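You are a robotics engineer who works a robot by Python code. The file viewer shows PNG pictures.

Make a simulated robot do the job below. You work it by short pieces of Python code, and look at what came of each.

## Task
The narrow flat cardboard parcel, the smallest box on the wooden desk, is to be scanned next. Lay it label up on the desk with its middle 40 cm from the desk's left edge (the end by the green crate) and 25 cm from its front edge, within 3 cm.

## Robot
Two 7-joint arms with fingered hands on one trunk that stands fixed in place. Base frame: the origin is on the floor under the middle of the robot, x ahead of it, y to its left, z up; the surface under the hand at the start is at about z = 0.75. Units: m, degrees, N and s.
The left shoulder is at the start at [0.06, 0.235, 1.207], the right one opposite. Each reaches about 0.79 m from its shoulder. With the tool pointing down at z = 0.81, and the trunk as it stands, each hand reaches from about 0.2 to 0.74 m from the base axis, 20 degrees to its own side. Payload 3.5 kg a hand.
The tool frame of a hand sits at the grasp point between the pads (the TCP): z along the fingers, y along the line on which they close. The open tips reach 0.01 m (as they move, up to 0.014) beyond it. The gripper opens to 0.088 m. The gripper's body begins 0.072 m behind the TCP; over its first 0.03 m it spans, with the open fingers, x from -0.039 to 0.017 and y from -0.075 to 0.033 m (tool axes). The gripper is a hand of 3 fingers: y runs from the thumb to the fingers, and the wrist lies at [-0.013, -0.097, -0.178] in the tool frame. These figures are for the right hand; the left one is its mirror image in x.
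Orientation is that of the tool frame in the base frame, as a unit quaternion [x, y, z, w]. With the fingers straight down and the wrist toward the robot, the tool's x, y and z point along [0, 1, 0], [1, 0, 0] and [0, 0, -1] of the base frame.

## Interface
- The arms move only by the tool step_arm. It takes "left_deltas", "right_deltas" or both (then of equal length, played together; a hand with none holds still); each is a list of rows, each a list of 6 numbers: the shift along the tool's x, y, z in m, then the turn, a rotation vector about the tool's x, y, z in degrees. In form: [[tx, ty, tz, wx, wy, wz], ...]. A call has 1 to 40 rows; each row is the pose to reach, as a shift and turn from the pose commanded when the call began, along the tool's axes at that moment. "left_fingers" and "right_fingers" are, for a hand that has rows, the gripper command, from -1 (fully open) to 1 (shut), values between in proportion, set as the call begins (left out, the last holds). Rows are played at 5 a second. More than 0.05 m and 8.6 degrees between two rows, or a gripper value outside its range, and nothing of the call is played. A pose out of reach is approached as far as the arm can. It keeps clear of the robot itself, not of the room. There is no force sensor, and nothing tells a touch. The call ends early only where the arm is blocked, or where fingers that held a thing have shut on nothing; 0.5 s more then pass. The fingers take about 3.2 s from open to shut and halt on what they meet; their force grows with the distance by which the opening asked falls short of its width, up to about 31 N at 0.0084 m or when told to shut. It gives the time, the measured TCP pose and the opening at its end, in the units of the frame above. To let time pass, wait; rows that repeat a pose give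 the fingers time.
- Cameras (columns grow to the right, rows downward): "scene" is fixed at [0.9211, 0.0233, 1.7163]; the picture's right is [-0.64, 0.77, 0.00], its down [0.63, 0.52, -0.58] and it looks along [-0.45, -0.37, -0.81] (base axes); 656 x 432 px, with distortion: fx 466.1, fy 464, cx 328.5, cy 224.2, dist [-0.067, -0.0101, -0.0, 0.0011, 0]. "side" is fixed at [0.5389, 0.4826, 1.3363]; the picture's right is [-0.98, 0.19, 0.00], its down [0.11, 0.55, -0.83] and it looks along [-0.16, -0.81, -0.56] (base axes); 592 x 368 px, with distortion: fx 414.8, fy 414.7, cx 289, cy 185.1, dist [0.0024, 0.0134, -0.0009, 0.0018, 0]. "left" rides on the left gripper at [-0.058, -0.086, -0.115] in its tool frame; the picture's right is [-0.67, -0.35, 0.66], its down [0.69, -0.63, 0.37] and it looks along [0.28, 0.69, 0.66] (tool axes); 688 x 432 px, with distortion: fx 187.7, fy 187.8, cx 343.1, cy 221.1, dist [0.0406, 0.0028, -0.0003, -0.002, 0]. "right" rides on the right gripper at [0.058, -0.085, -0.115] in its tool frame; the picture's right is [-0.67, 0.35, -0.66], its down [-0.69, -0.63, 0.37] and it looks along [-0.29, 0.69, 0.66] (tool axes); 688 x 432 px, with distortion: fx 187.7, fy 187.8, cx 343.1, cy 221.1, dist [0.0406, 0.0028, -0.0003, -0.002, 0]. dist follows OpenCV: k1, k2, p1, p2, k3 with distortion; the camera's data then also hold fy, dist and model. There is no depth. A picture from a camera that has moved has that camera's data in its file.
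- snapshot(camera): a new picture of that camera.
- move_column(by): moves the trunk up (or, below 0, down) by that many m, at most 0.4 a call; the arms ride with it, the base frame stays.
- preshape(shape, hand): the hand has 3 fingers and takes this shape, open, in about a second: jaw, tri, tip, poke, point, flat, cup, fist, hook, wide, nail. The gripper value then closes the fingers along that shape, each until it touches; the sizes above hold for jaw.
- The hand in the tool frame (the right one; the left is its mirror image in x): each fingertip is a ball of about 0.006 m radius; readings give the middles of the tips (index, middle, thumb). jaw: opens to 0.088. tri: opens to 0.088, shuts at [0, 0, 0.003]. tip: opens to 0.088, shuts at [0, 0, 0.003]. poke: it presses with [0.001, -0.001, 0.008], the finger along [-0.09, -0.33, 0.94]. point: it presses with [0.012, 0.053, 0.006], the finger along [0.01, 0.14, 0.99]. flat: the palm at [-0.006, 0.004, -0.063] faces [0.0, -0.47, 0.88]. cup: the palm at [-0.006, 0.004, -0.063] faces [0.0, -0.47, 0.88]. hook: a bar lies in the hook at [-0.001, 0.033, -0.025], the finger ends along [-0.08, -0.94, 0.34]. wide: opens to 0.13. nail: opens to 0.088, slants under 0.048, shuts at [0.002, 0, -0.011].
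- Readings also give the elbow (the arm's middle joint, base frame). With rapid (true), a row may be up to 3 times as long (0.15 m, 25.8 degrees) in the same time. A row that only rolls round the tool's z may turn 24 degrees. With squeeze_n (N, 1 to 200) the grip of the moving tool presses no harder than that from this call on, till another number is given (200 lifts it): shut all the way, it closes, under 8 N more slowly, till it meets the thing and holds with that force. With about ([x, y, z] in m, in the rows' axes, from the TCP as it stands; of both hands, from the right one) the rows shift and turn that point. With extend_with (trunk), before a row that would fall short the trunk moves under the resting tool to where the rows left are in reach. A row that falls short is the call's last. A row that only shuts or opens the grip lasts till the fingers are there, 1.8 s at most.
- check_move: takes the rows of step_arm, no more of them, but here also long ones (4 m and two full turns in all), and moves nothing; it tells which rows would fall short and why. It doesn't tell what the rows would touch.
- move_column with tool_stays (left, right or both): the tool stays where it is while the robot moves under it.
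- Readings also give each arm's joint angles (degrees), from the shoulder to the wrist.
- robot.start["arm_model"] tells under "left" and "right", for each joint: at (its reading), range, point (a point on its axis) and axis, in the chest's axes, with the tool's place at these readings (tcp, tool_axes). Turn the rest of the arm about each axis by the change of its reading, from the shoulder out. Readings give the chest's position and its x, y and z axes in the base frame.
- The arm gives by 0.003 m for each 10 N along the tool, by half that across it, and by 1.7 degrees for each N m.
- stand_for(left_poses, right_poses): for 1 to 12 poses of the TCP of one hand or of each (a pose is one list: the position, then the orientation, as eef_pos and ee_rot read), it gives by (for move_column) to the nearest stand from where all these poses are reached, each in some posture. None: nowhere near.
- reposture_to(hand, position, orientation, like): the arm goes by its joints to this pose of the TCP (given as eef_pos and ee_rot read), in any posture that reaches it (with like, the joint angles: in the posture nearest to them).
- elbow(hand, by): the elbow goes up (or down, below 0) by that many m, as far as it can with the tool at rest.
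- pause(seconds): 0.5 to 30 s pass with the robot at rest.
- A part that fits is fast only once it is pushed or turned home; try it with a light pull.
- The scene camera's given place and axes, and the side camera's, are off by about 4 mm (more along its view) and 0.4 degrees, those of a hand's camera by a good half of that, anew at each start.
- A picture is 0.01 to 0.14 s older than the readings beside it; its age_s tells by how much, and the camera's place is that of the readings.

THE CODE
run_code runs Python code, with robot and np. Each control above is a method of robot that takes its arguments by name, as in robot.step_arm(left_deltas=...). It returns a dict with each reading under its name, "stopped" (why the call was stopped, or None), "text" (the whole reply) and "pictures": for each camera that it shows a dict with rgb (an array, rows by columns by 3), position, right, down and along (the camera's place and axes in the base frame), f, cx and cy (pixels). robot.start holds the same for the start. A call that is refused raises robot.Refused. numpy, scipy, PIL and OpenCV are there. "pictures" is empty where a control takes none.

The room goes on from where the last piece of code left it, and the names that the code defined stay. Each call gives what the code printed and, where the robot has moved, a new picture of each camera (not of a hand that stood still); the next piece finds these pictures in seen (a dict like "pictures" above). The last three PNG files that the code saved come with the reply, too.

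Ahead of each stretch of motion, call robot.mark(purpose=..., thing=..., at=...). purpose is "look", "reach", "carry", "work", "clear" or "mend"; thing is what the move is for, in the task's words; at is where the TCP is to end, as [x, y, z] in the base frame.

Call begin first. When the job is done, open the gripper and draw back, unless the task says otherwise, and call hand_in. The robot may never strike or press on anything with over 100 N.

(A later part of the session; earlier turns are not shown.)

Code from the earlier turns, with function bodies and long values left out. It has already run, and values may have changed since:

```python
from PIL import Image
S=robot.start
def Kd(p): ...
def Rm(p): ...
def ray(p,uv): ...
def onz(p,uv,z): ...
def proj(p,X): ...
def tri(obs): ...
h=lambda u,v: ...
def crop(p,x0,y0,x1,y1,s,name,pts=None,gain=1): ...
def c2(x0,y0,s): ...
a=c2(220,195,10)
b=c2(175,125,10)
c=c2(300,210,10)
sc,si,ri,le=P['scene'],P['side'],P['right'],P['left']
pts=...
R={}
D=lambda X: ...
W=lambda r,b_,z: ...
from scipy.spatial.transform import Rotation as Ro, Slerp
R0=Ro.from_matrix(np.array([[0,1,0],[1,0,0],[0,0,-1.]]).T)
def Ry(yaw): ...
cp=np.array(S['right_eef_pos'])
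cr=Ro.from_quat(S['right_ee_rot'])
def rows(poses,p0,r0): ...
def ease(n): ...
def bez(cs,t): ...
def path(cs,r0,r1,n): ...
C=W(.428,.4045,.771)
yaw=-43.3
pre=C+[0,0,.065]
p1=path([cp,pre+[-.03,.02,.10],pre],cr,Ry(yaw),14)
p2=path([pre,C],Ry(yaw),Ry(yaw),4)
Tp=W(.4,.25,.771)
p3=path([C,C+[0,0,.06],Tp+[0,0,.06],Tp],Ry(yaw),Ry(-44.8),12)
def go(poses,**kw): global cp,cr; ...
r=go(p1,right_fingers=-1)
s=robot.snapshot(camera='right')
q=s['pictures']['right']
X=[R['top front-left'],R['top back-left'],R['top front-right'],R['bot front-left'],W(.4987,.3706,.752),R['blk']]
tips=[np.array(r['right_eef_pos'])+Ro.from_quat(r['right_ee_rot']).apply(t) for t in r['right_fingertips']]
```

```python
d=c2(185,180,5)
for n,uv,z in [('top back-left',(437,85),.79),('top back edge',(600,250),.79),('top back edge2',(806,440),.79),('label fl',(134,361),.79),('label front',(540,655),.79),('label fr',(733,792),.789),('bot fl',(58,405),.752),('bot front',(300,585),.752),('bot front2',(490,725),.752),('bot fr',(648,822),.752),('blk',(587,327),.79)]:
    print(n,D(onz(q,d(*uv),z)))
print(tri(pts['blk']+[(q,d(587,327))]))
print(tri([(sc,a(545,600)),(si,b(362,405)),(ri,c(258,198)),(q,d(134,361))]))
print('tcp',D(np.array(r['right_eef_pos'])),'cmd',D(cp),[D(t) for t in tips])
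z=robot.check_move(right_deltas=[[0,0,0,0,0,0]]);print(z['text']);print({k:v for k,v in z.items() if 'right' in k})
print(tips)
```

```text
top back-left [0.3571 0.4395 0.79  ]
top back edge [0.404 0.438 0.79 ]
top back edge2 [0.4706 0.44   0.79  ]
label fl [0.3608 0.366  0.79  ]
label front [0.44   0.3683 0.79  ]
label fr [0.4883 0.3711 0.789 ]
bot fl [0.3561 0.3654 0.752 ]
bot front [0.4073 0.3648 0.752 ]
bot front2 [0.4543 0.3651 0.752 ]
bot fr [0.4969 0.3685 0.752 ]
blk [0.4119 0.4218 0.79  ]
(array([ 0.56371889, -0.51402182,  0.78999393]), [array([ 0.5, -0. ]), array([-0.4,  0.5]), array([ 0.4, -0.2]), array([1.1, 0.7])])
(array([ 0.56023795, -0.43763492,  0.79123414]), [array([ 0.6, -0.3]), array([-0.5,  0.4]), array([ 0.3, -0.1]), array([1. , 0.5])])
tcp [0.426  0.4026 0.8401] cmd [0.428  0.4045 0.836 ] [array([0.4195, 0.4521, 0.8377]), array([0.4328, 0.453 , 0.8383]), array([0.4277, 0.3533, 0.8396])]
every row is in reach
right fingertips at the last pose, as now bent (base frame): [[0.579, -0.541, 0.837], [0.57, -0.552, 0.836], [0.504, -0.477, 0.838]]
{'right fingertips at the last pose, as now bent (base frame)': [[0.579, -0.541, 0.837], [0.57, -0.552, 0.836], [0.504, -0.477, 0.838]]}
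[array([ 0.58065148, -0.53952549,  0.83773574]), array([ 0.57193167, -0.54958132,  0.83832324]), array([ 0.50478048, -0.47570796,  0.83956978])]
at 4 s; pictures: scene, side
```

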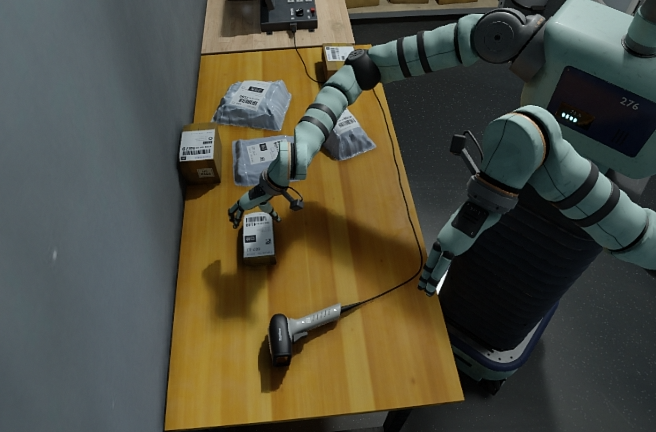

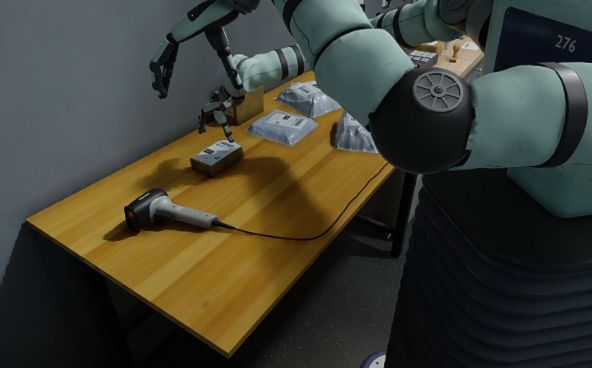

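```python
Lp=np.array(S['left_eef_pos']);Lr=Ro.from_quat(S['left_ee_rot'])
X=[Lp+Lr.apply([0,y,z]) for y in (-.05,-.0375,.0375,.05) for z in (0.001,-.01,-.02,-.03)]
crop(si,140,15,260,110,9,'a.png',proj(si,np.array(X)),gain=2)
q2=seen['side']
Rp=np.array(r['right_eef_pos']);Rr=Ro.from_quat(r['right_ee_rot'])
X=[Rp+Rr.apply([0,y,z]) for y in (-.05,-.0375,.0375,.05) for z in (0.001,-.01,-.02,-.03)]
crop(q2,180,85,260,185,9,'b.png',proj(q2,np.array(X)),gain=2)
crop(seen['scene'],215,170,315,275,9,'c.png',proj(seen['scene'],np.array(X)),gain=1.5)
```

```text
at 4 s; pictures: a.png, b.png, c.png
```

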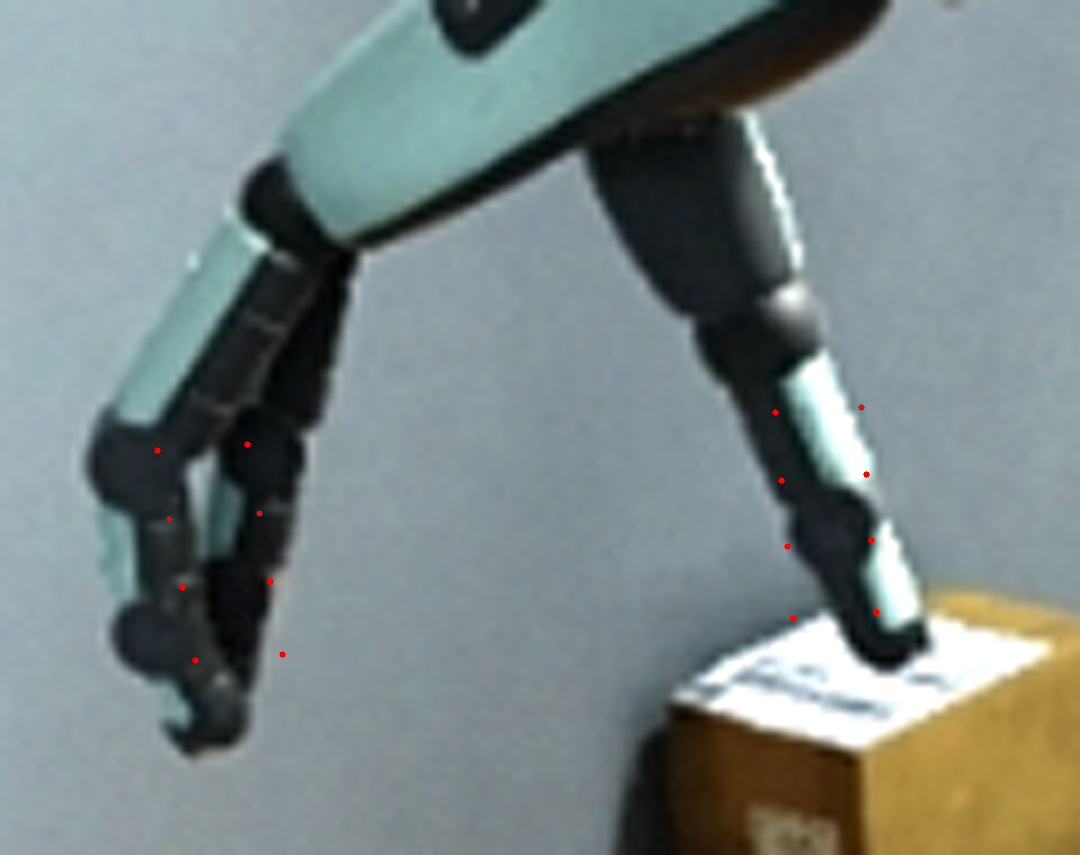

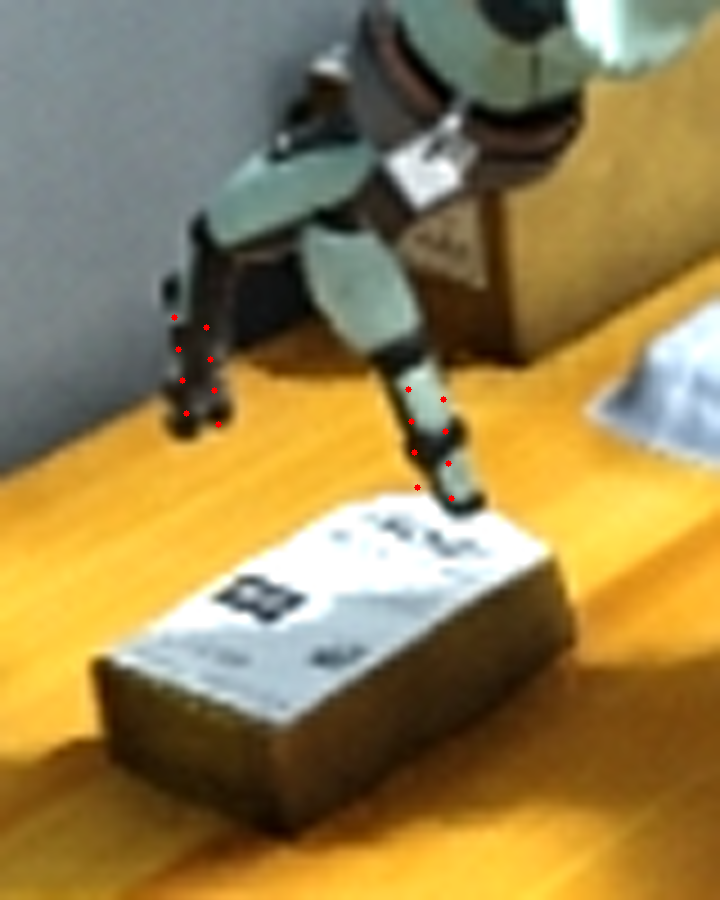

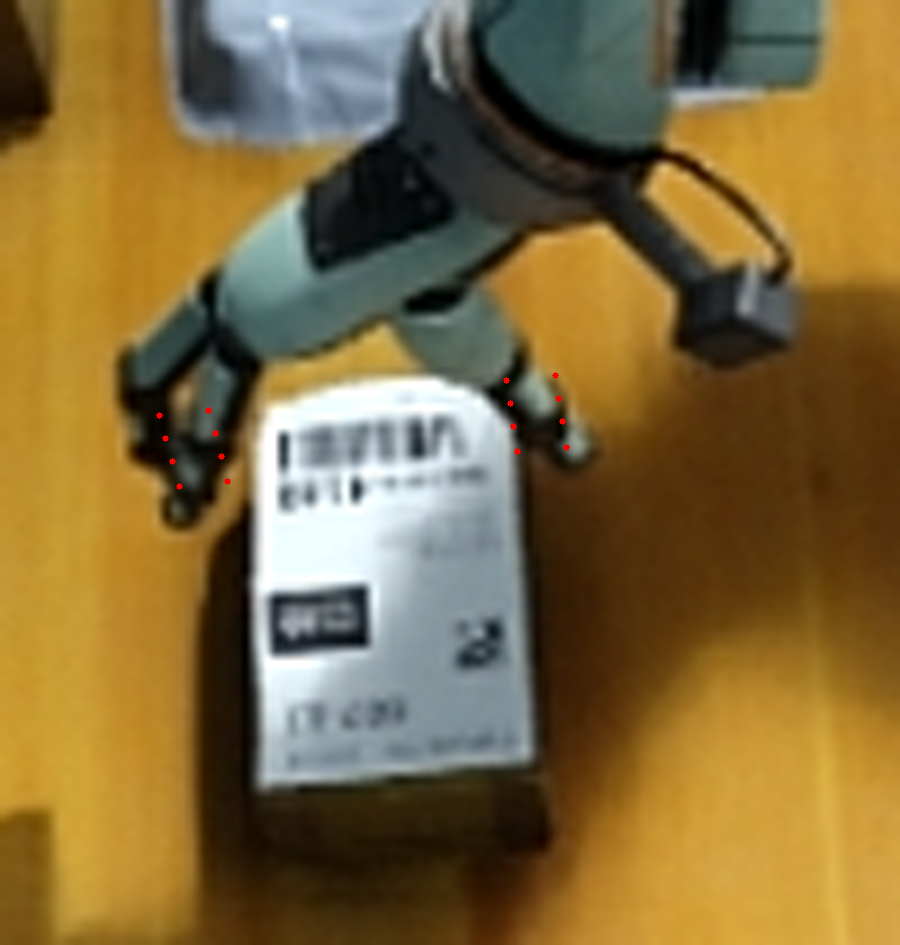

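```python
cp=np.array([.540,-.5103,.8395])
G=W(.427,.4025,.7775)
robot.mark(purpose='reach',thing='narrow flat cardboard parcel',at=[float(x) for x in G])
r=go(path([cp,G],cr,cr,5))
if r['stopped'] is None:
    r=go([(cp,cr)],right_fingers=1,squeeze_n=15)
print(D(np.array(r['right_eef_pos'])))
```

```text
clock: 5.6
left_eef_pos: [0.5529, -0.0667, 1.1378]
left_ee_rot: [0.707, 0.708, 0.0, -0.001]
left_width: 0.0875
left_shape: jaw
left_fingertips: [[-0.0053, 0.0487, 0.0016], [0.0087, 0.0499, 0.0037], [0.0, -0.0502, 0.0012]]
left_joint angles: [90.0, 12.3, -41.1, 75.9, 85.0, -131.5, 108.3]
left_elbow: [0.357, 0.1839, 1.1867]
right_eef_pos: [0.5419, -0.5107, 0.776]
right_ee_rot: [0.917, 0.398, 0.0, 0.0]
right_width: 0.0879
right_shape: jaw
right_fingertips: [[0.0048, 0.0499, 0.0024], [-0.0083, 0.0501, 0.0019], [-0.0002, -0.0494, 0.0004]]
right_joint angles: [31.0, 55.1, -32.4, 68.6, 46.1, -65.4, 83.4]
right_elbow: [0.1826, -0.462, 1.0366]
right joints allow a turn about the tool's z of: [60.0, -30.0]
trunk travel left (down, up): [-0.268, 0.187]
chest position: [0.0019, -0.0017, 1.1934]
chest axes: [[0.9953, 0.0002, -0.0965], [0.0, 1.0, 0.0018], [0.0965, -0.0018, 0.9953]]
clock: 7.1
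left_eef_pos: [0.553, -0.0668, 1.1376]
left_ee_rot: [0.707, 0.708, 0.0, -0.001]
left_width: 0.0875
left_shape: jaw
left_fingertips: [[-0.0053, 0.0487, 0.0016], [0.0087, 0.0499, 0.0037], [0.0, -0.0502, 0.0012]]
left_joint angles: [90.0, 12.2, -41.1, 75.8, 84.9, -131.4, 108.3]
left_elbow: [0.357, 0.1839, 1.1867]
right_eef_pos: [0.5422, -0.5107, 0.7765]
right_ee_rot: [0.917, 0.398, 0.001, 0.001]
right_width: 0.0737
right_shape: jaw
right_fingertips: [[0.0048, 0.0464, 0.0035], [-0.0088, 0.0411, 0.0024], [-0.0005, -0.0422, 0.0022]]
right_joint angles: [31.0, 55.2, -32.3, 68.8, 45.9, -65.3, 83.5]
right_elbow: [0.1826, -0.462, 1.0366]
right joints allow a turn about the tool's z of: [60.0, -30.0]
trunk travel left (down, up): [-0.268, 0.187]
chest position: [0.0019, -0.0016, 1.1934]
chest axes: [[0.9953, 0.0002, -0.0966], [0.0, 1.0, 0.0017], [0.0966, -0.0017, 0.9953]]
[0.4262 0.4045 0.7765]
at 7 s; pictures: scene, right, side
```

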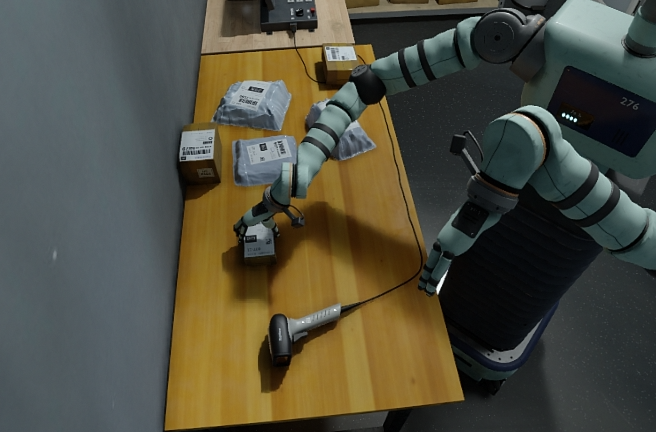

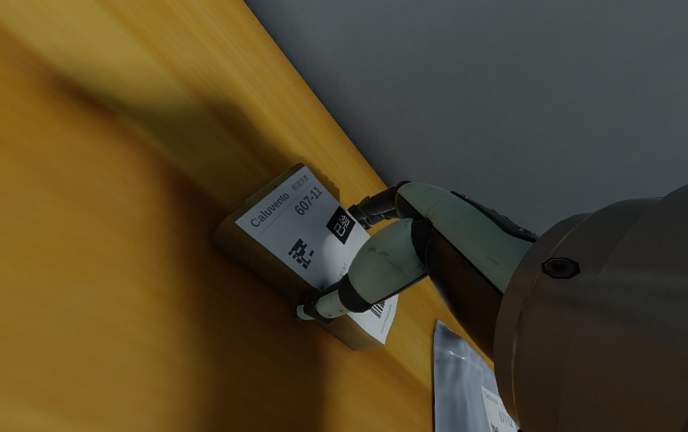

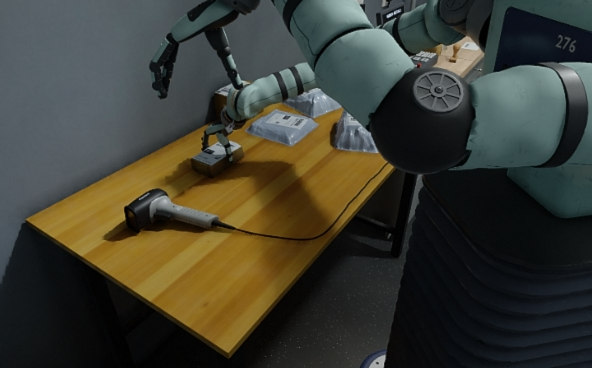

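```python
Tp=W(.400,.249,.7778)
robot.mark(purpose='carry',thing='narrow flat cardboard parcel',at=[float(x) for x in Tp])
r=go(path([cp,cp+[0,0,.05],Tp+[0,0,.05],Tp],cr,Ry(-44.8),15))
print(D(np.array(r['right_eef_pos'])))
q=robot.snapshot(camera='right')['pictures']['right']
crop(q,195,150,415,370,4,'a.png',gain=2)
crop(robot.snapshot(camera='side')['pictures']['side'],205,125,305,215,9,'b.png',gain=1.8)
```

```text
clock: 10.5
left_eef_pos: [0.5529, -0.0668, 1.1377]
left_ee_rot: [0.707, 0.708, 0.0, -0.001]
left_width: 0.0875
left_shape: jaw
left_fingertips: [[-0.0053, 0.0487, 0.0016], [0.0087, 0.0499, 0.0037], [0.0, -0.0502, 0.0012]]
left_joint angles: [90.0, 12.2, -41.1, 75.8, 84.9, -131.3, 108.2]
left_elbow: [0.3562, 0.1851, 1.1868]
right_eef_pos: [0.4494, -0.3836, 0.7773]
right_ee_rot: [0.922, 0.386, 0.001, -0.002]
right_width: 0.0723
right_shape: jaw
right_fingertips: [[0.0052, 0.0449, 0.0035], [-0.0096, 0.0424, 0.0034], [0.0001, -0.0407, 0.0026]]
right_joint angles: [17.6, 53.9, -32.6, 103.8, 42.4, -93.9, 114.4]
right_elbow: [0.1268, -0.4668, 1.0089]
right joints allow a turn about the tool's z of: [110.0, -60.0]
trunk travel left (down, up): [-0.268, 0.187]
chest position: [0.0015, -0.0016, 1.1938]
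chest axes: [[0.9954, 0.0002, -0.096], [0.0, 1.0, 0.0017], [0.096, -0.0017, 0.9954]]
[0.4014 0.2491 0.7773]
at 11 s; pictures: scene, right, side, a.png, b.png
```

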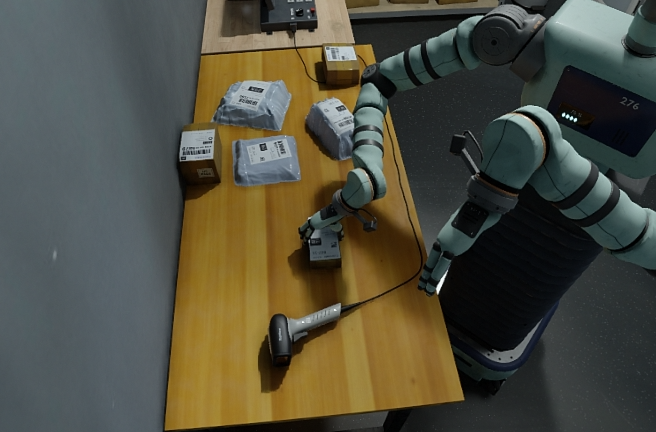

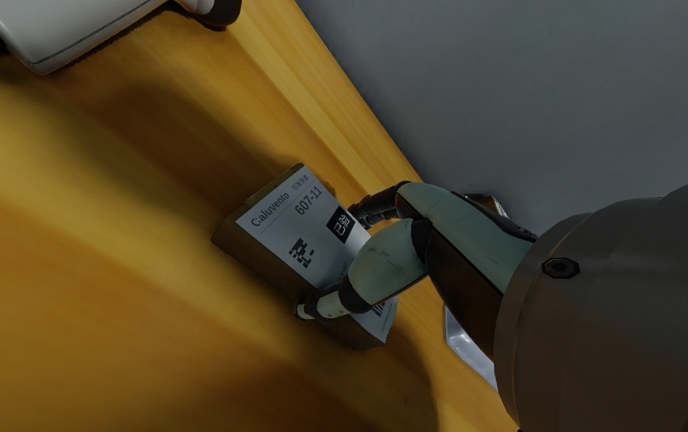

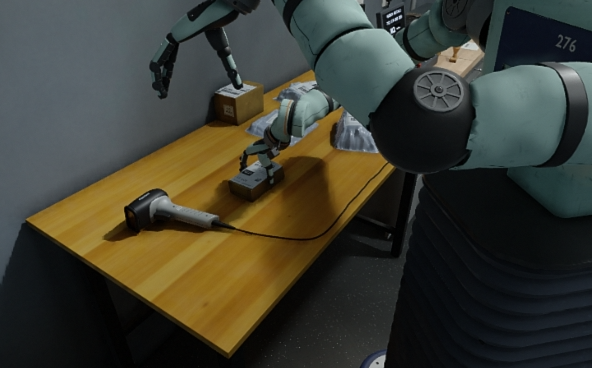

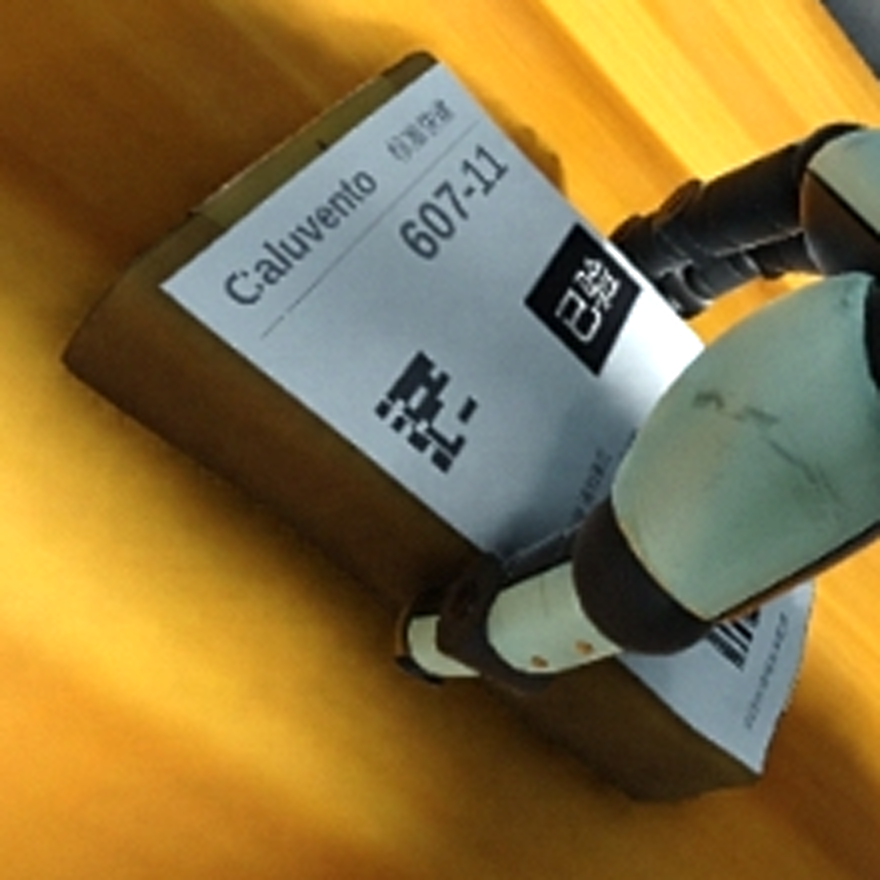

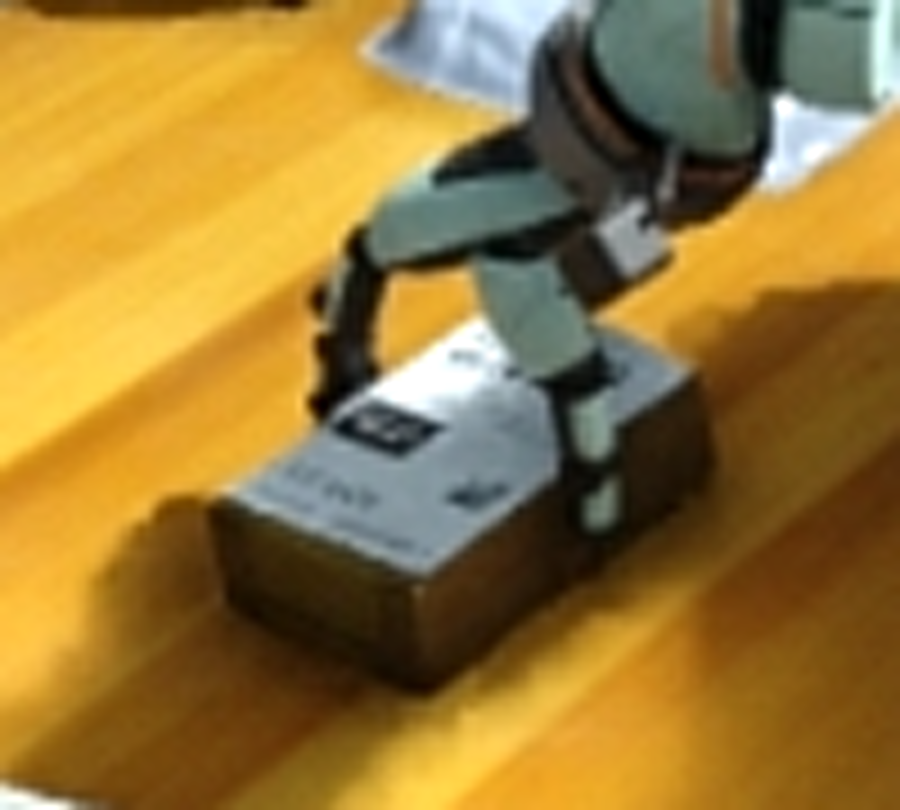

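```python
E=W(.42,.18,.95)
robot.mark(purpose='clear',thing='narrow flat cardboard parcel',at=[float(x) for x in E])
r=go([(cp+[0,0,-.0007],cr)],right_fingers=-1)
if r['right_width']>.085:
    r=go(path([cp,cp+[0,0,.08],cp+[0,0,.13],E],cr,cr,9))
s1=robot.snapshot(camera='scene')['pictures']['scene'];s2=robot.snapshot(camera='side')['pictures']['side'];s3=robot.snapshot(camera='right')['pictures']['right']
crop(s1,285,195,365,285,10,'a.png',gain=1.5)
crop(s2,215,140,305,215,10,'b.png',gain=1.6)
```

```text
clock: 12.3
left_eef_pos: [0.5528, -0.0667, 1.1378]
left_ee_rot: [0.707, 0.708, 0.0, -0.001]
left_width: 0.0875
left_shape: jaw
left_fingertips: [[-0.0053, 0.0487, 0.0016], [0.0087, 0.0499, 0.0037], [0.0, -0.0502, 0.0012]]
left_joint angles: [90.0, 12.2, -41.1, 75.7, 84.8, -131.3, 108.2]
left_elbow: [0.3562, 0.1851, 1.1868]
right_eef_pos: [0.4494, -0.3838, 0.778]
right_ee_rot: [0.922, 0.386, 0.001, -0.002]
right_width: 0.0853
right_shape: jaw
right_fingertips: [[0.0051, 0.0507, 0.0012], [-0.0089, 0.051, 0.0041], [0.0002, -0.0509, 0.0012]]
right_joint angles: [17.6, 53.8, -32.6, 103.6, 42.3, -93.7, 114.3]
right_elbow: [0.1259, -0.469, 1.012]
right joints allow a turn about the tool's z of: [110.0, -60.0]
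trunk travel left (down, up): [-0.268, 0.187]
chest position: [0.0013, -0.0014, 1.1938]
chest axes: [[0.9954, 0.0001, -0.0958], [0.0, 1.0, 0.0015], [0.0958, -0.0015, 0.9954]]
clock: 14.4
left_eef_pos: [0.5528, -0.0667, 1.1377]
left_ee_rot: [0.707, 0.708, 0.0, -0.001]
left_width: 0.0875
left_shape: jaw
left_fingertips: [[-0.0053, 0.0487, 0.0016], [0.0087, 0.0499, 0.0037], [0.0, -0.0502, 0.0012]]
left_joint angles: [90.0, 12.2, -41.1, 75.7, 84.8, -131.2, 108.1]
left_elbow: [0.3562, 0.1851, 1.1868]
right_eef_pos: [0.3872, -0.3498, 0.9499]
right_ee_rot: [0.922, 0.387, 0.0, 0.0]
right_width: 0.0809
right_shape: jaw
right_fingertips: [[0.0051, 0.0507, 0.0012], [-0.0089, 0.051, 0.0041], [0.0006, -0.0502, 0.0009]]
right_joint angles: [20.6, 69.2, -20.7, 136.2, 83.7, -133.2, 141.9]
right_elbow: [0.1285, -0.5145, 1.0858]
right joints allow a turn about the tool's z of: [10.0, -340.0]
trunk travel left (down, up): [-0.268, 0.187]
chest position: [0.0022, -0.0024, 1.193]
chest axes: [[0.9954, 0.0001, -0.0956], [0.0, 1.0, 0.0015], [0.0956, -0.0015, 0.9954]]
at 14 s; pictures: scene, right, side, a.png, b.png
```

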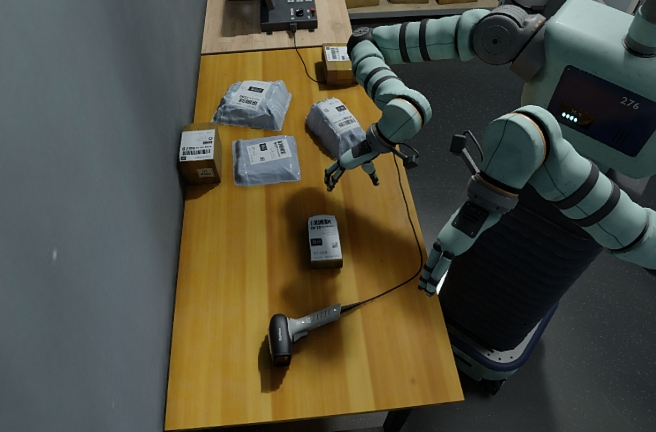

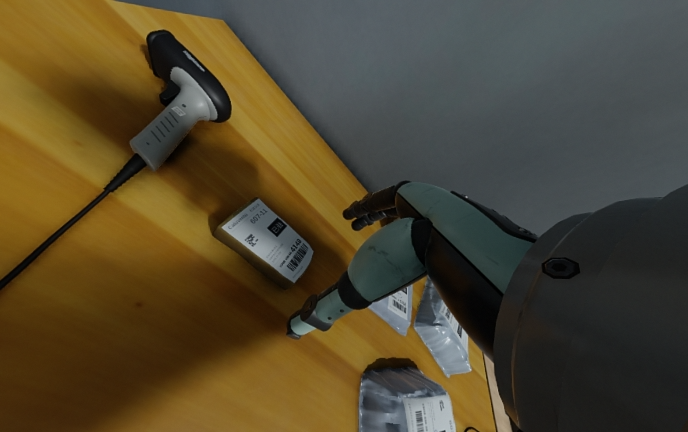

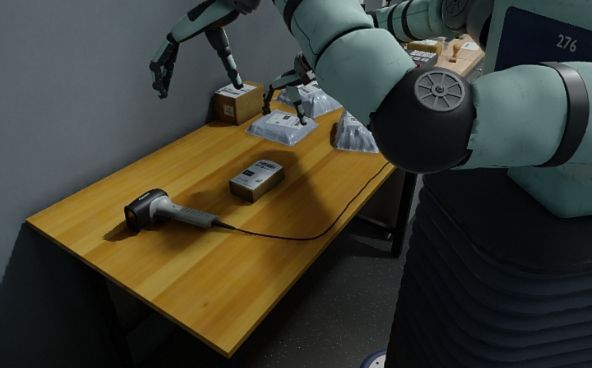

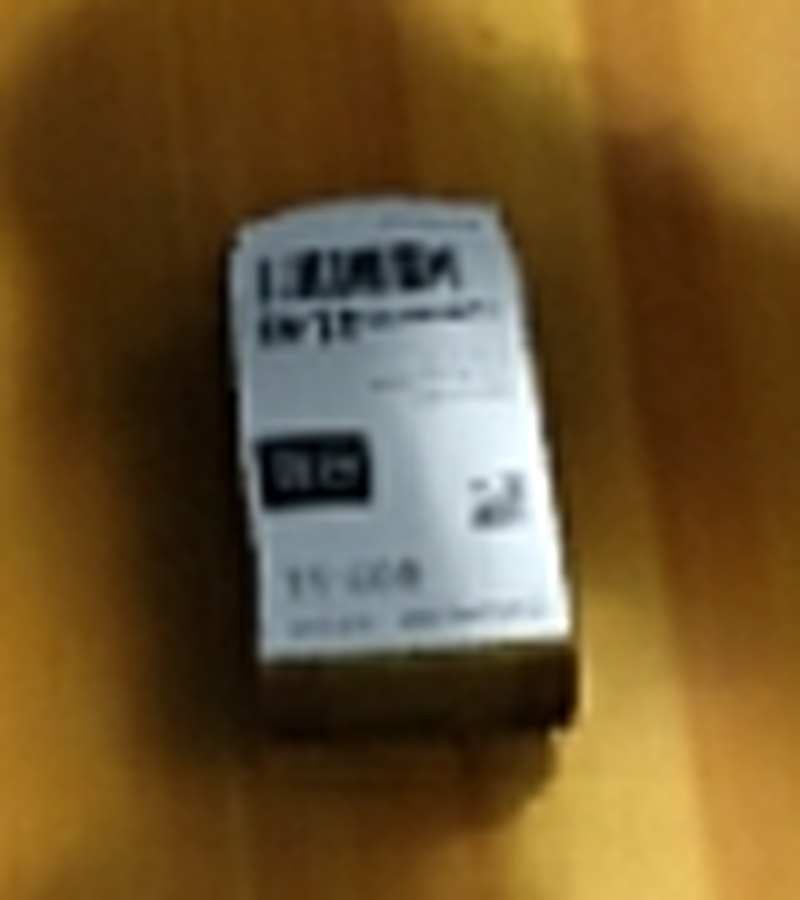

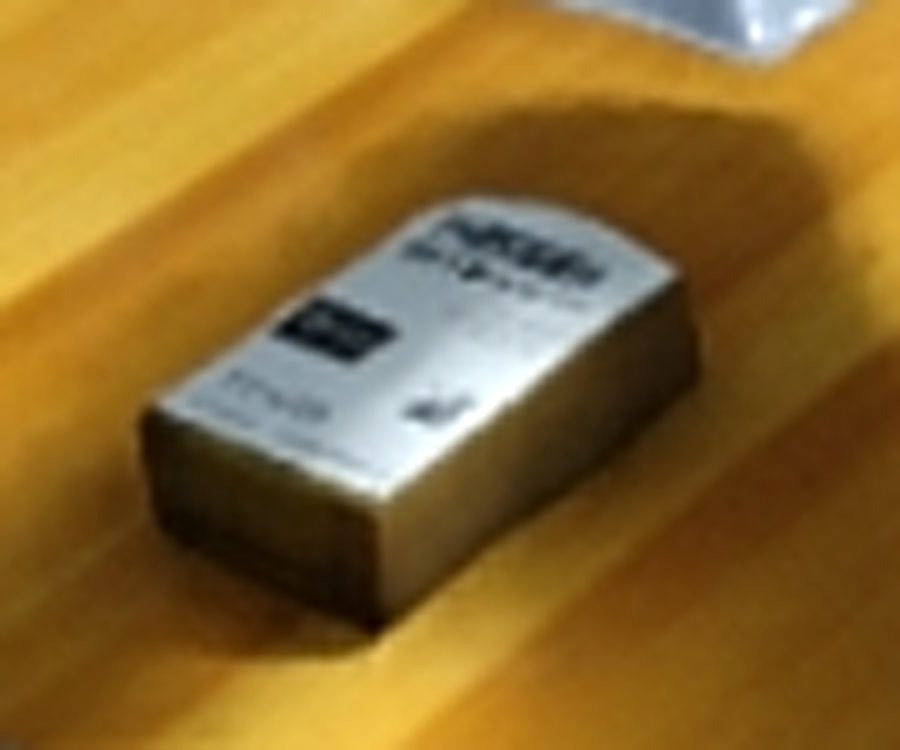

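```python
a=c2(285,195,10);b=c2(215,140,10)
F={}
for k,u,v in [('fl',(573,645),(380,508)),('bl',(258,670),(140,412)),('fr',(497,203),(682,270)),('bot fl',(577,722),(377,637))]:
    X,e=tri([(s1,a(*u)),(s2,b(*v))]);F[k]=X;print(k,D(X),e)
print('middle',D((F['bl']+F['fr'])/2))
df=np.abs(s1['rgb'].astype(int)-sc['rgb']).clip(0,85).astype(np.uint8)*3
Image.fromarray(df).save('d.png')
```

```text
fl [0.3353 0.2108 0.7887] [array([ 0.1, -0.2]), array([-0.2,  0.1])]
bl [0.3359 0.2841 0.7884] [array([ 0.1, -0.2]), array([-0.2,  0.1])]
fr [0.466  0.2148 0.786 ] [array([-0.,  0.]), array([-0., -0.])]
bot fl [0.3323 0.2099 0.7551] [array([-0.1,  0.5]), array([ 0.4, -0.3])]
middle [0.401  0.2495 0.7872]
at 14 s; pictures: d.png
```

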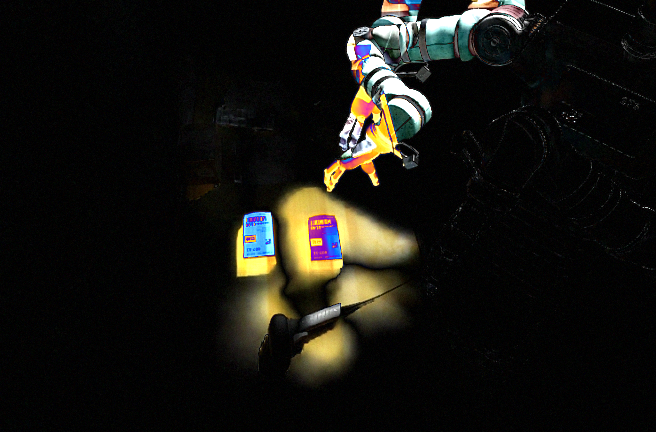

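Request:
hand_in()

```text
Handed in.
```

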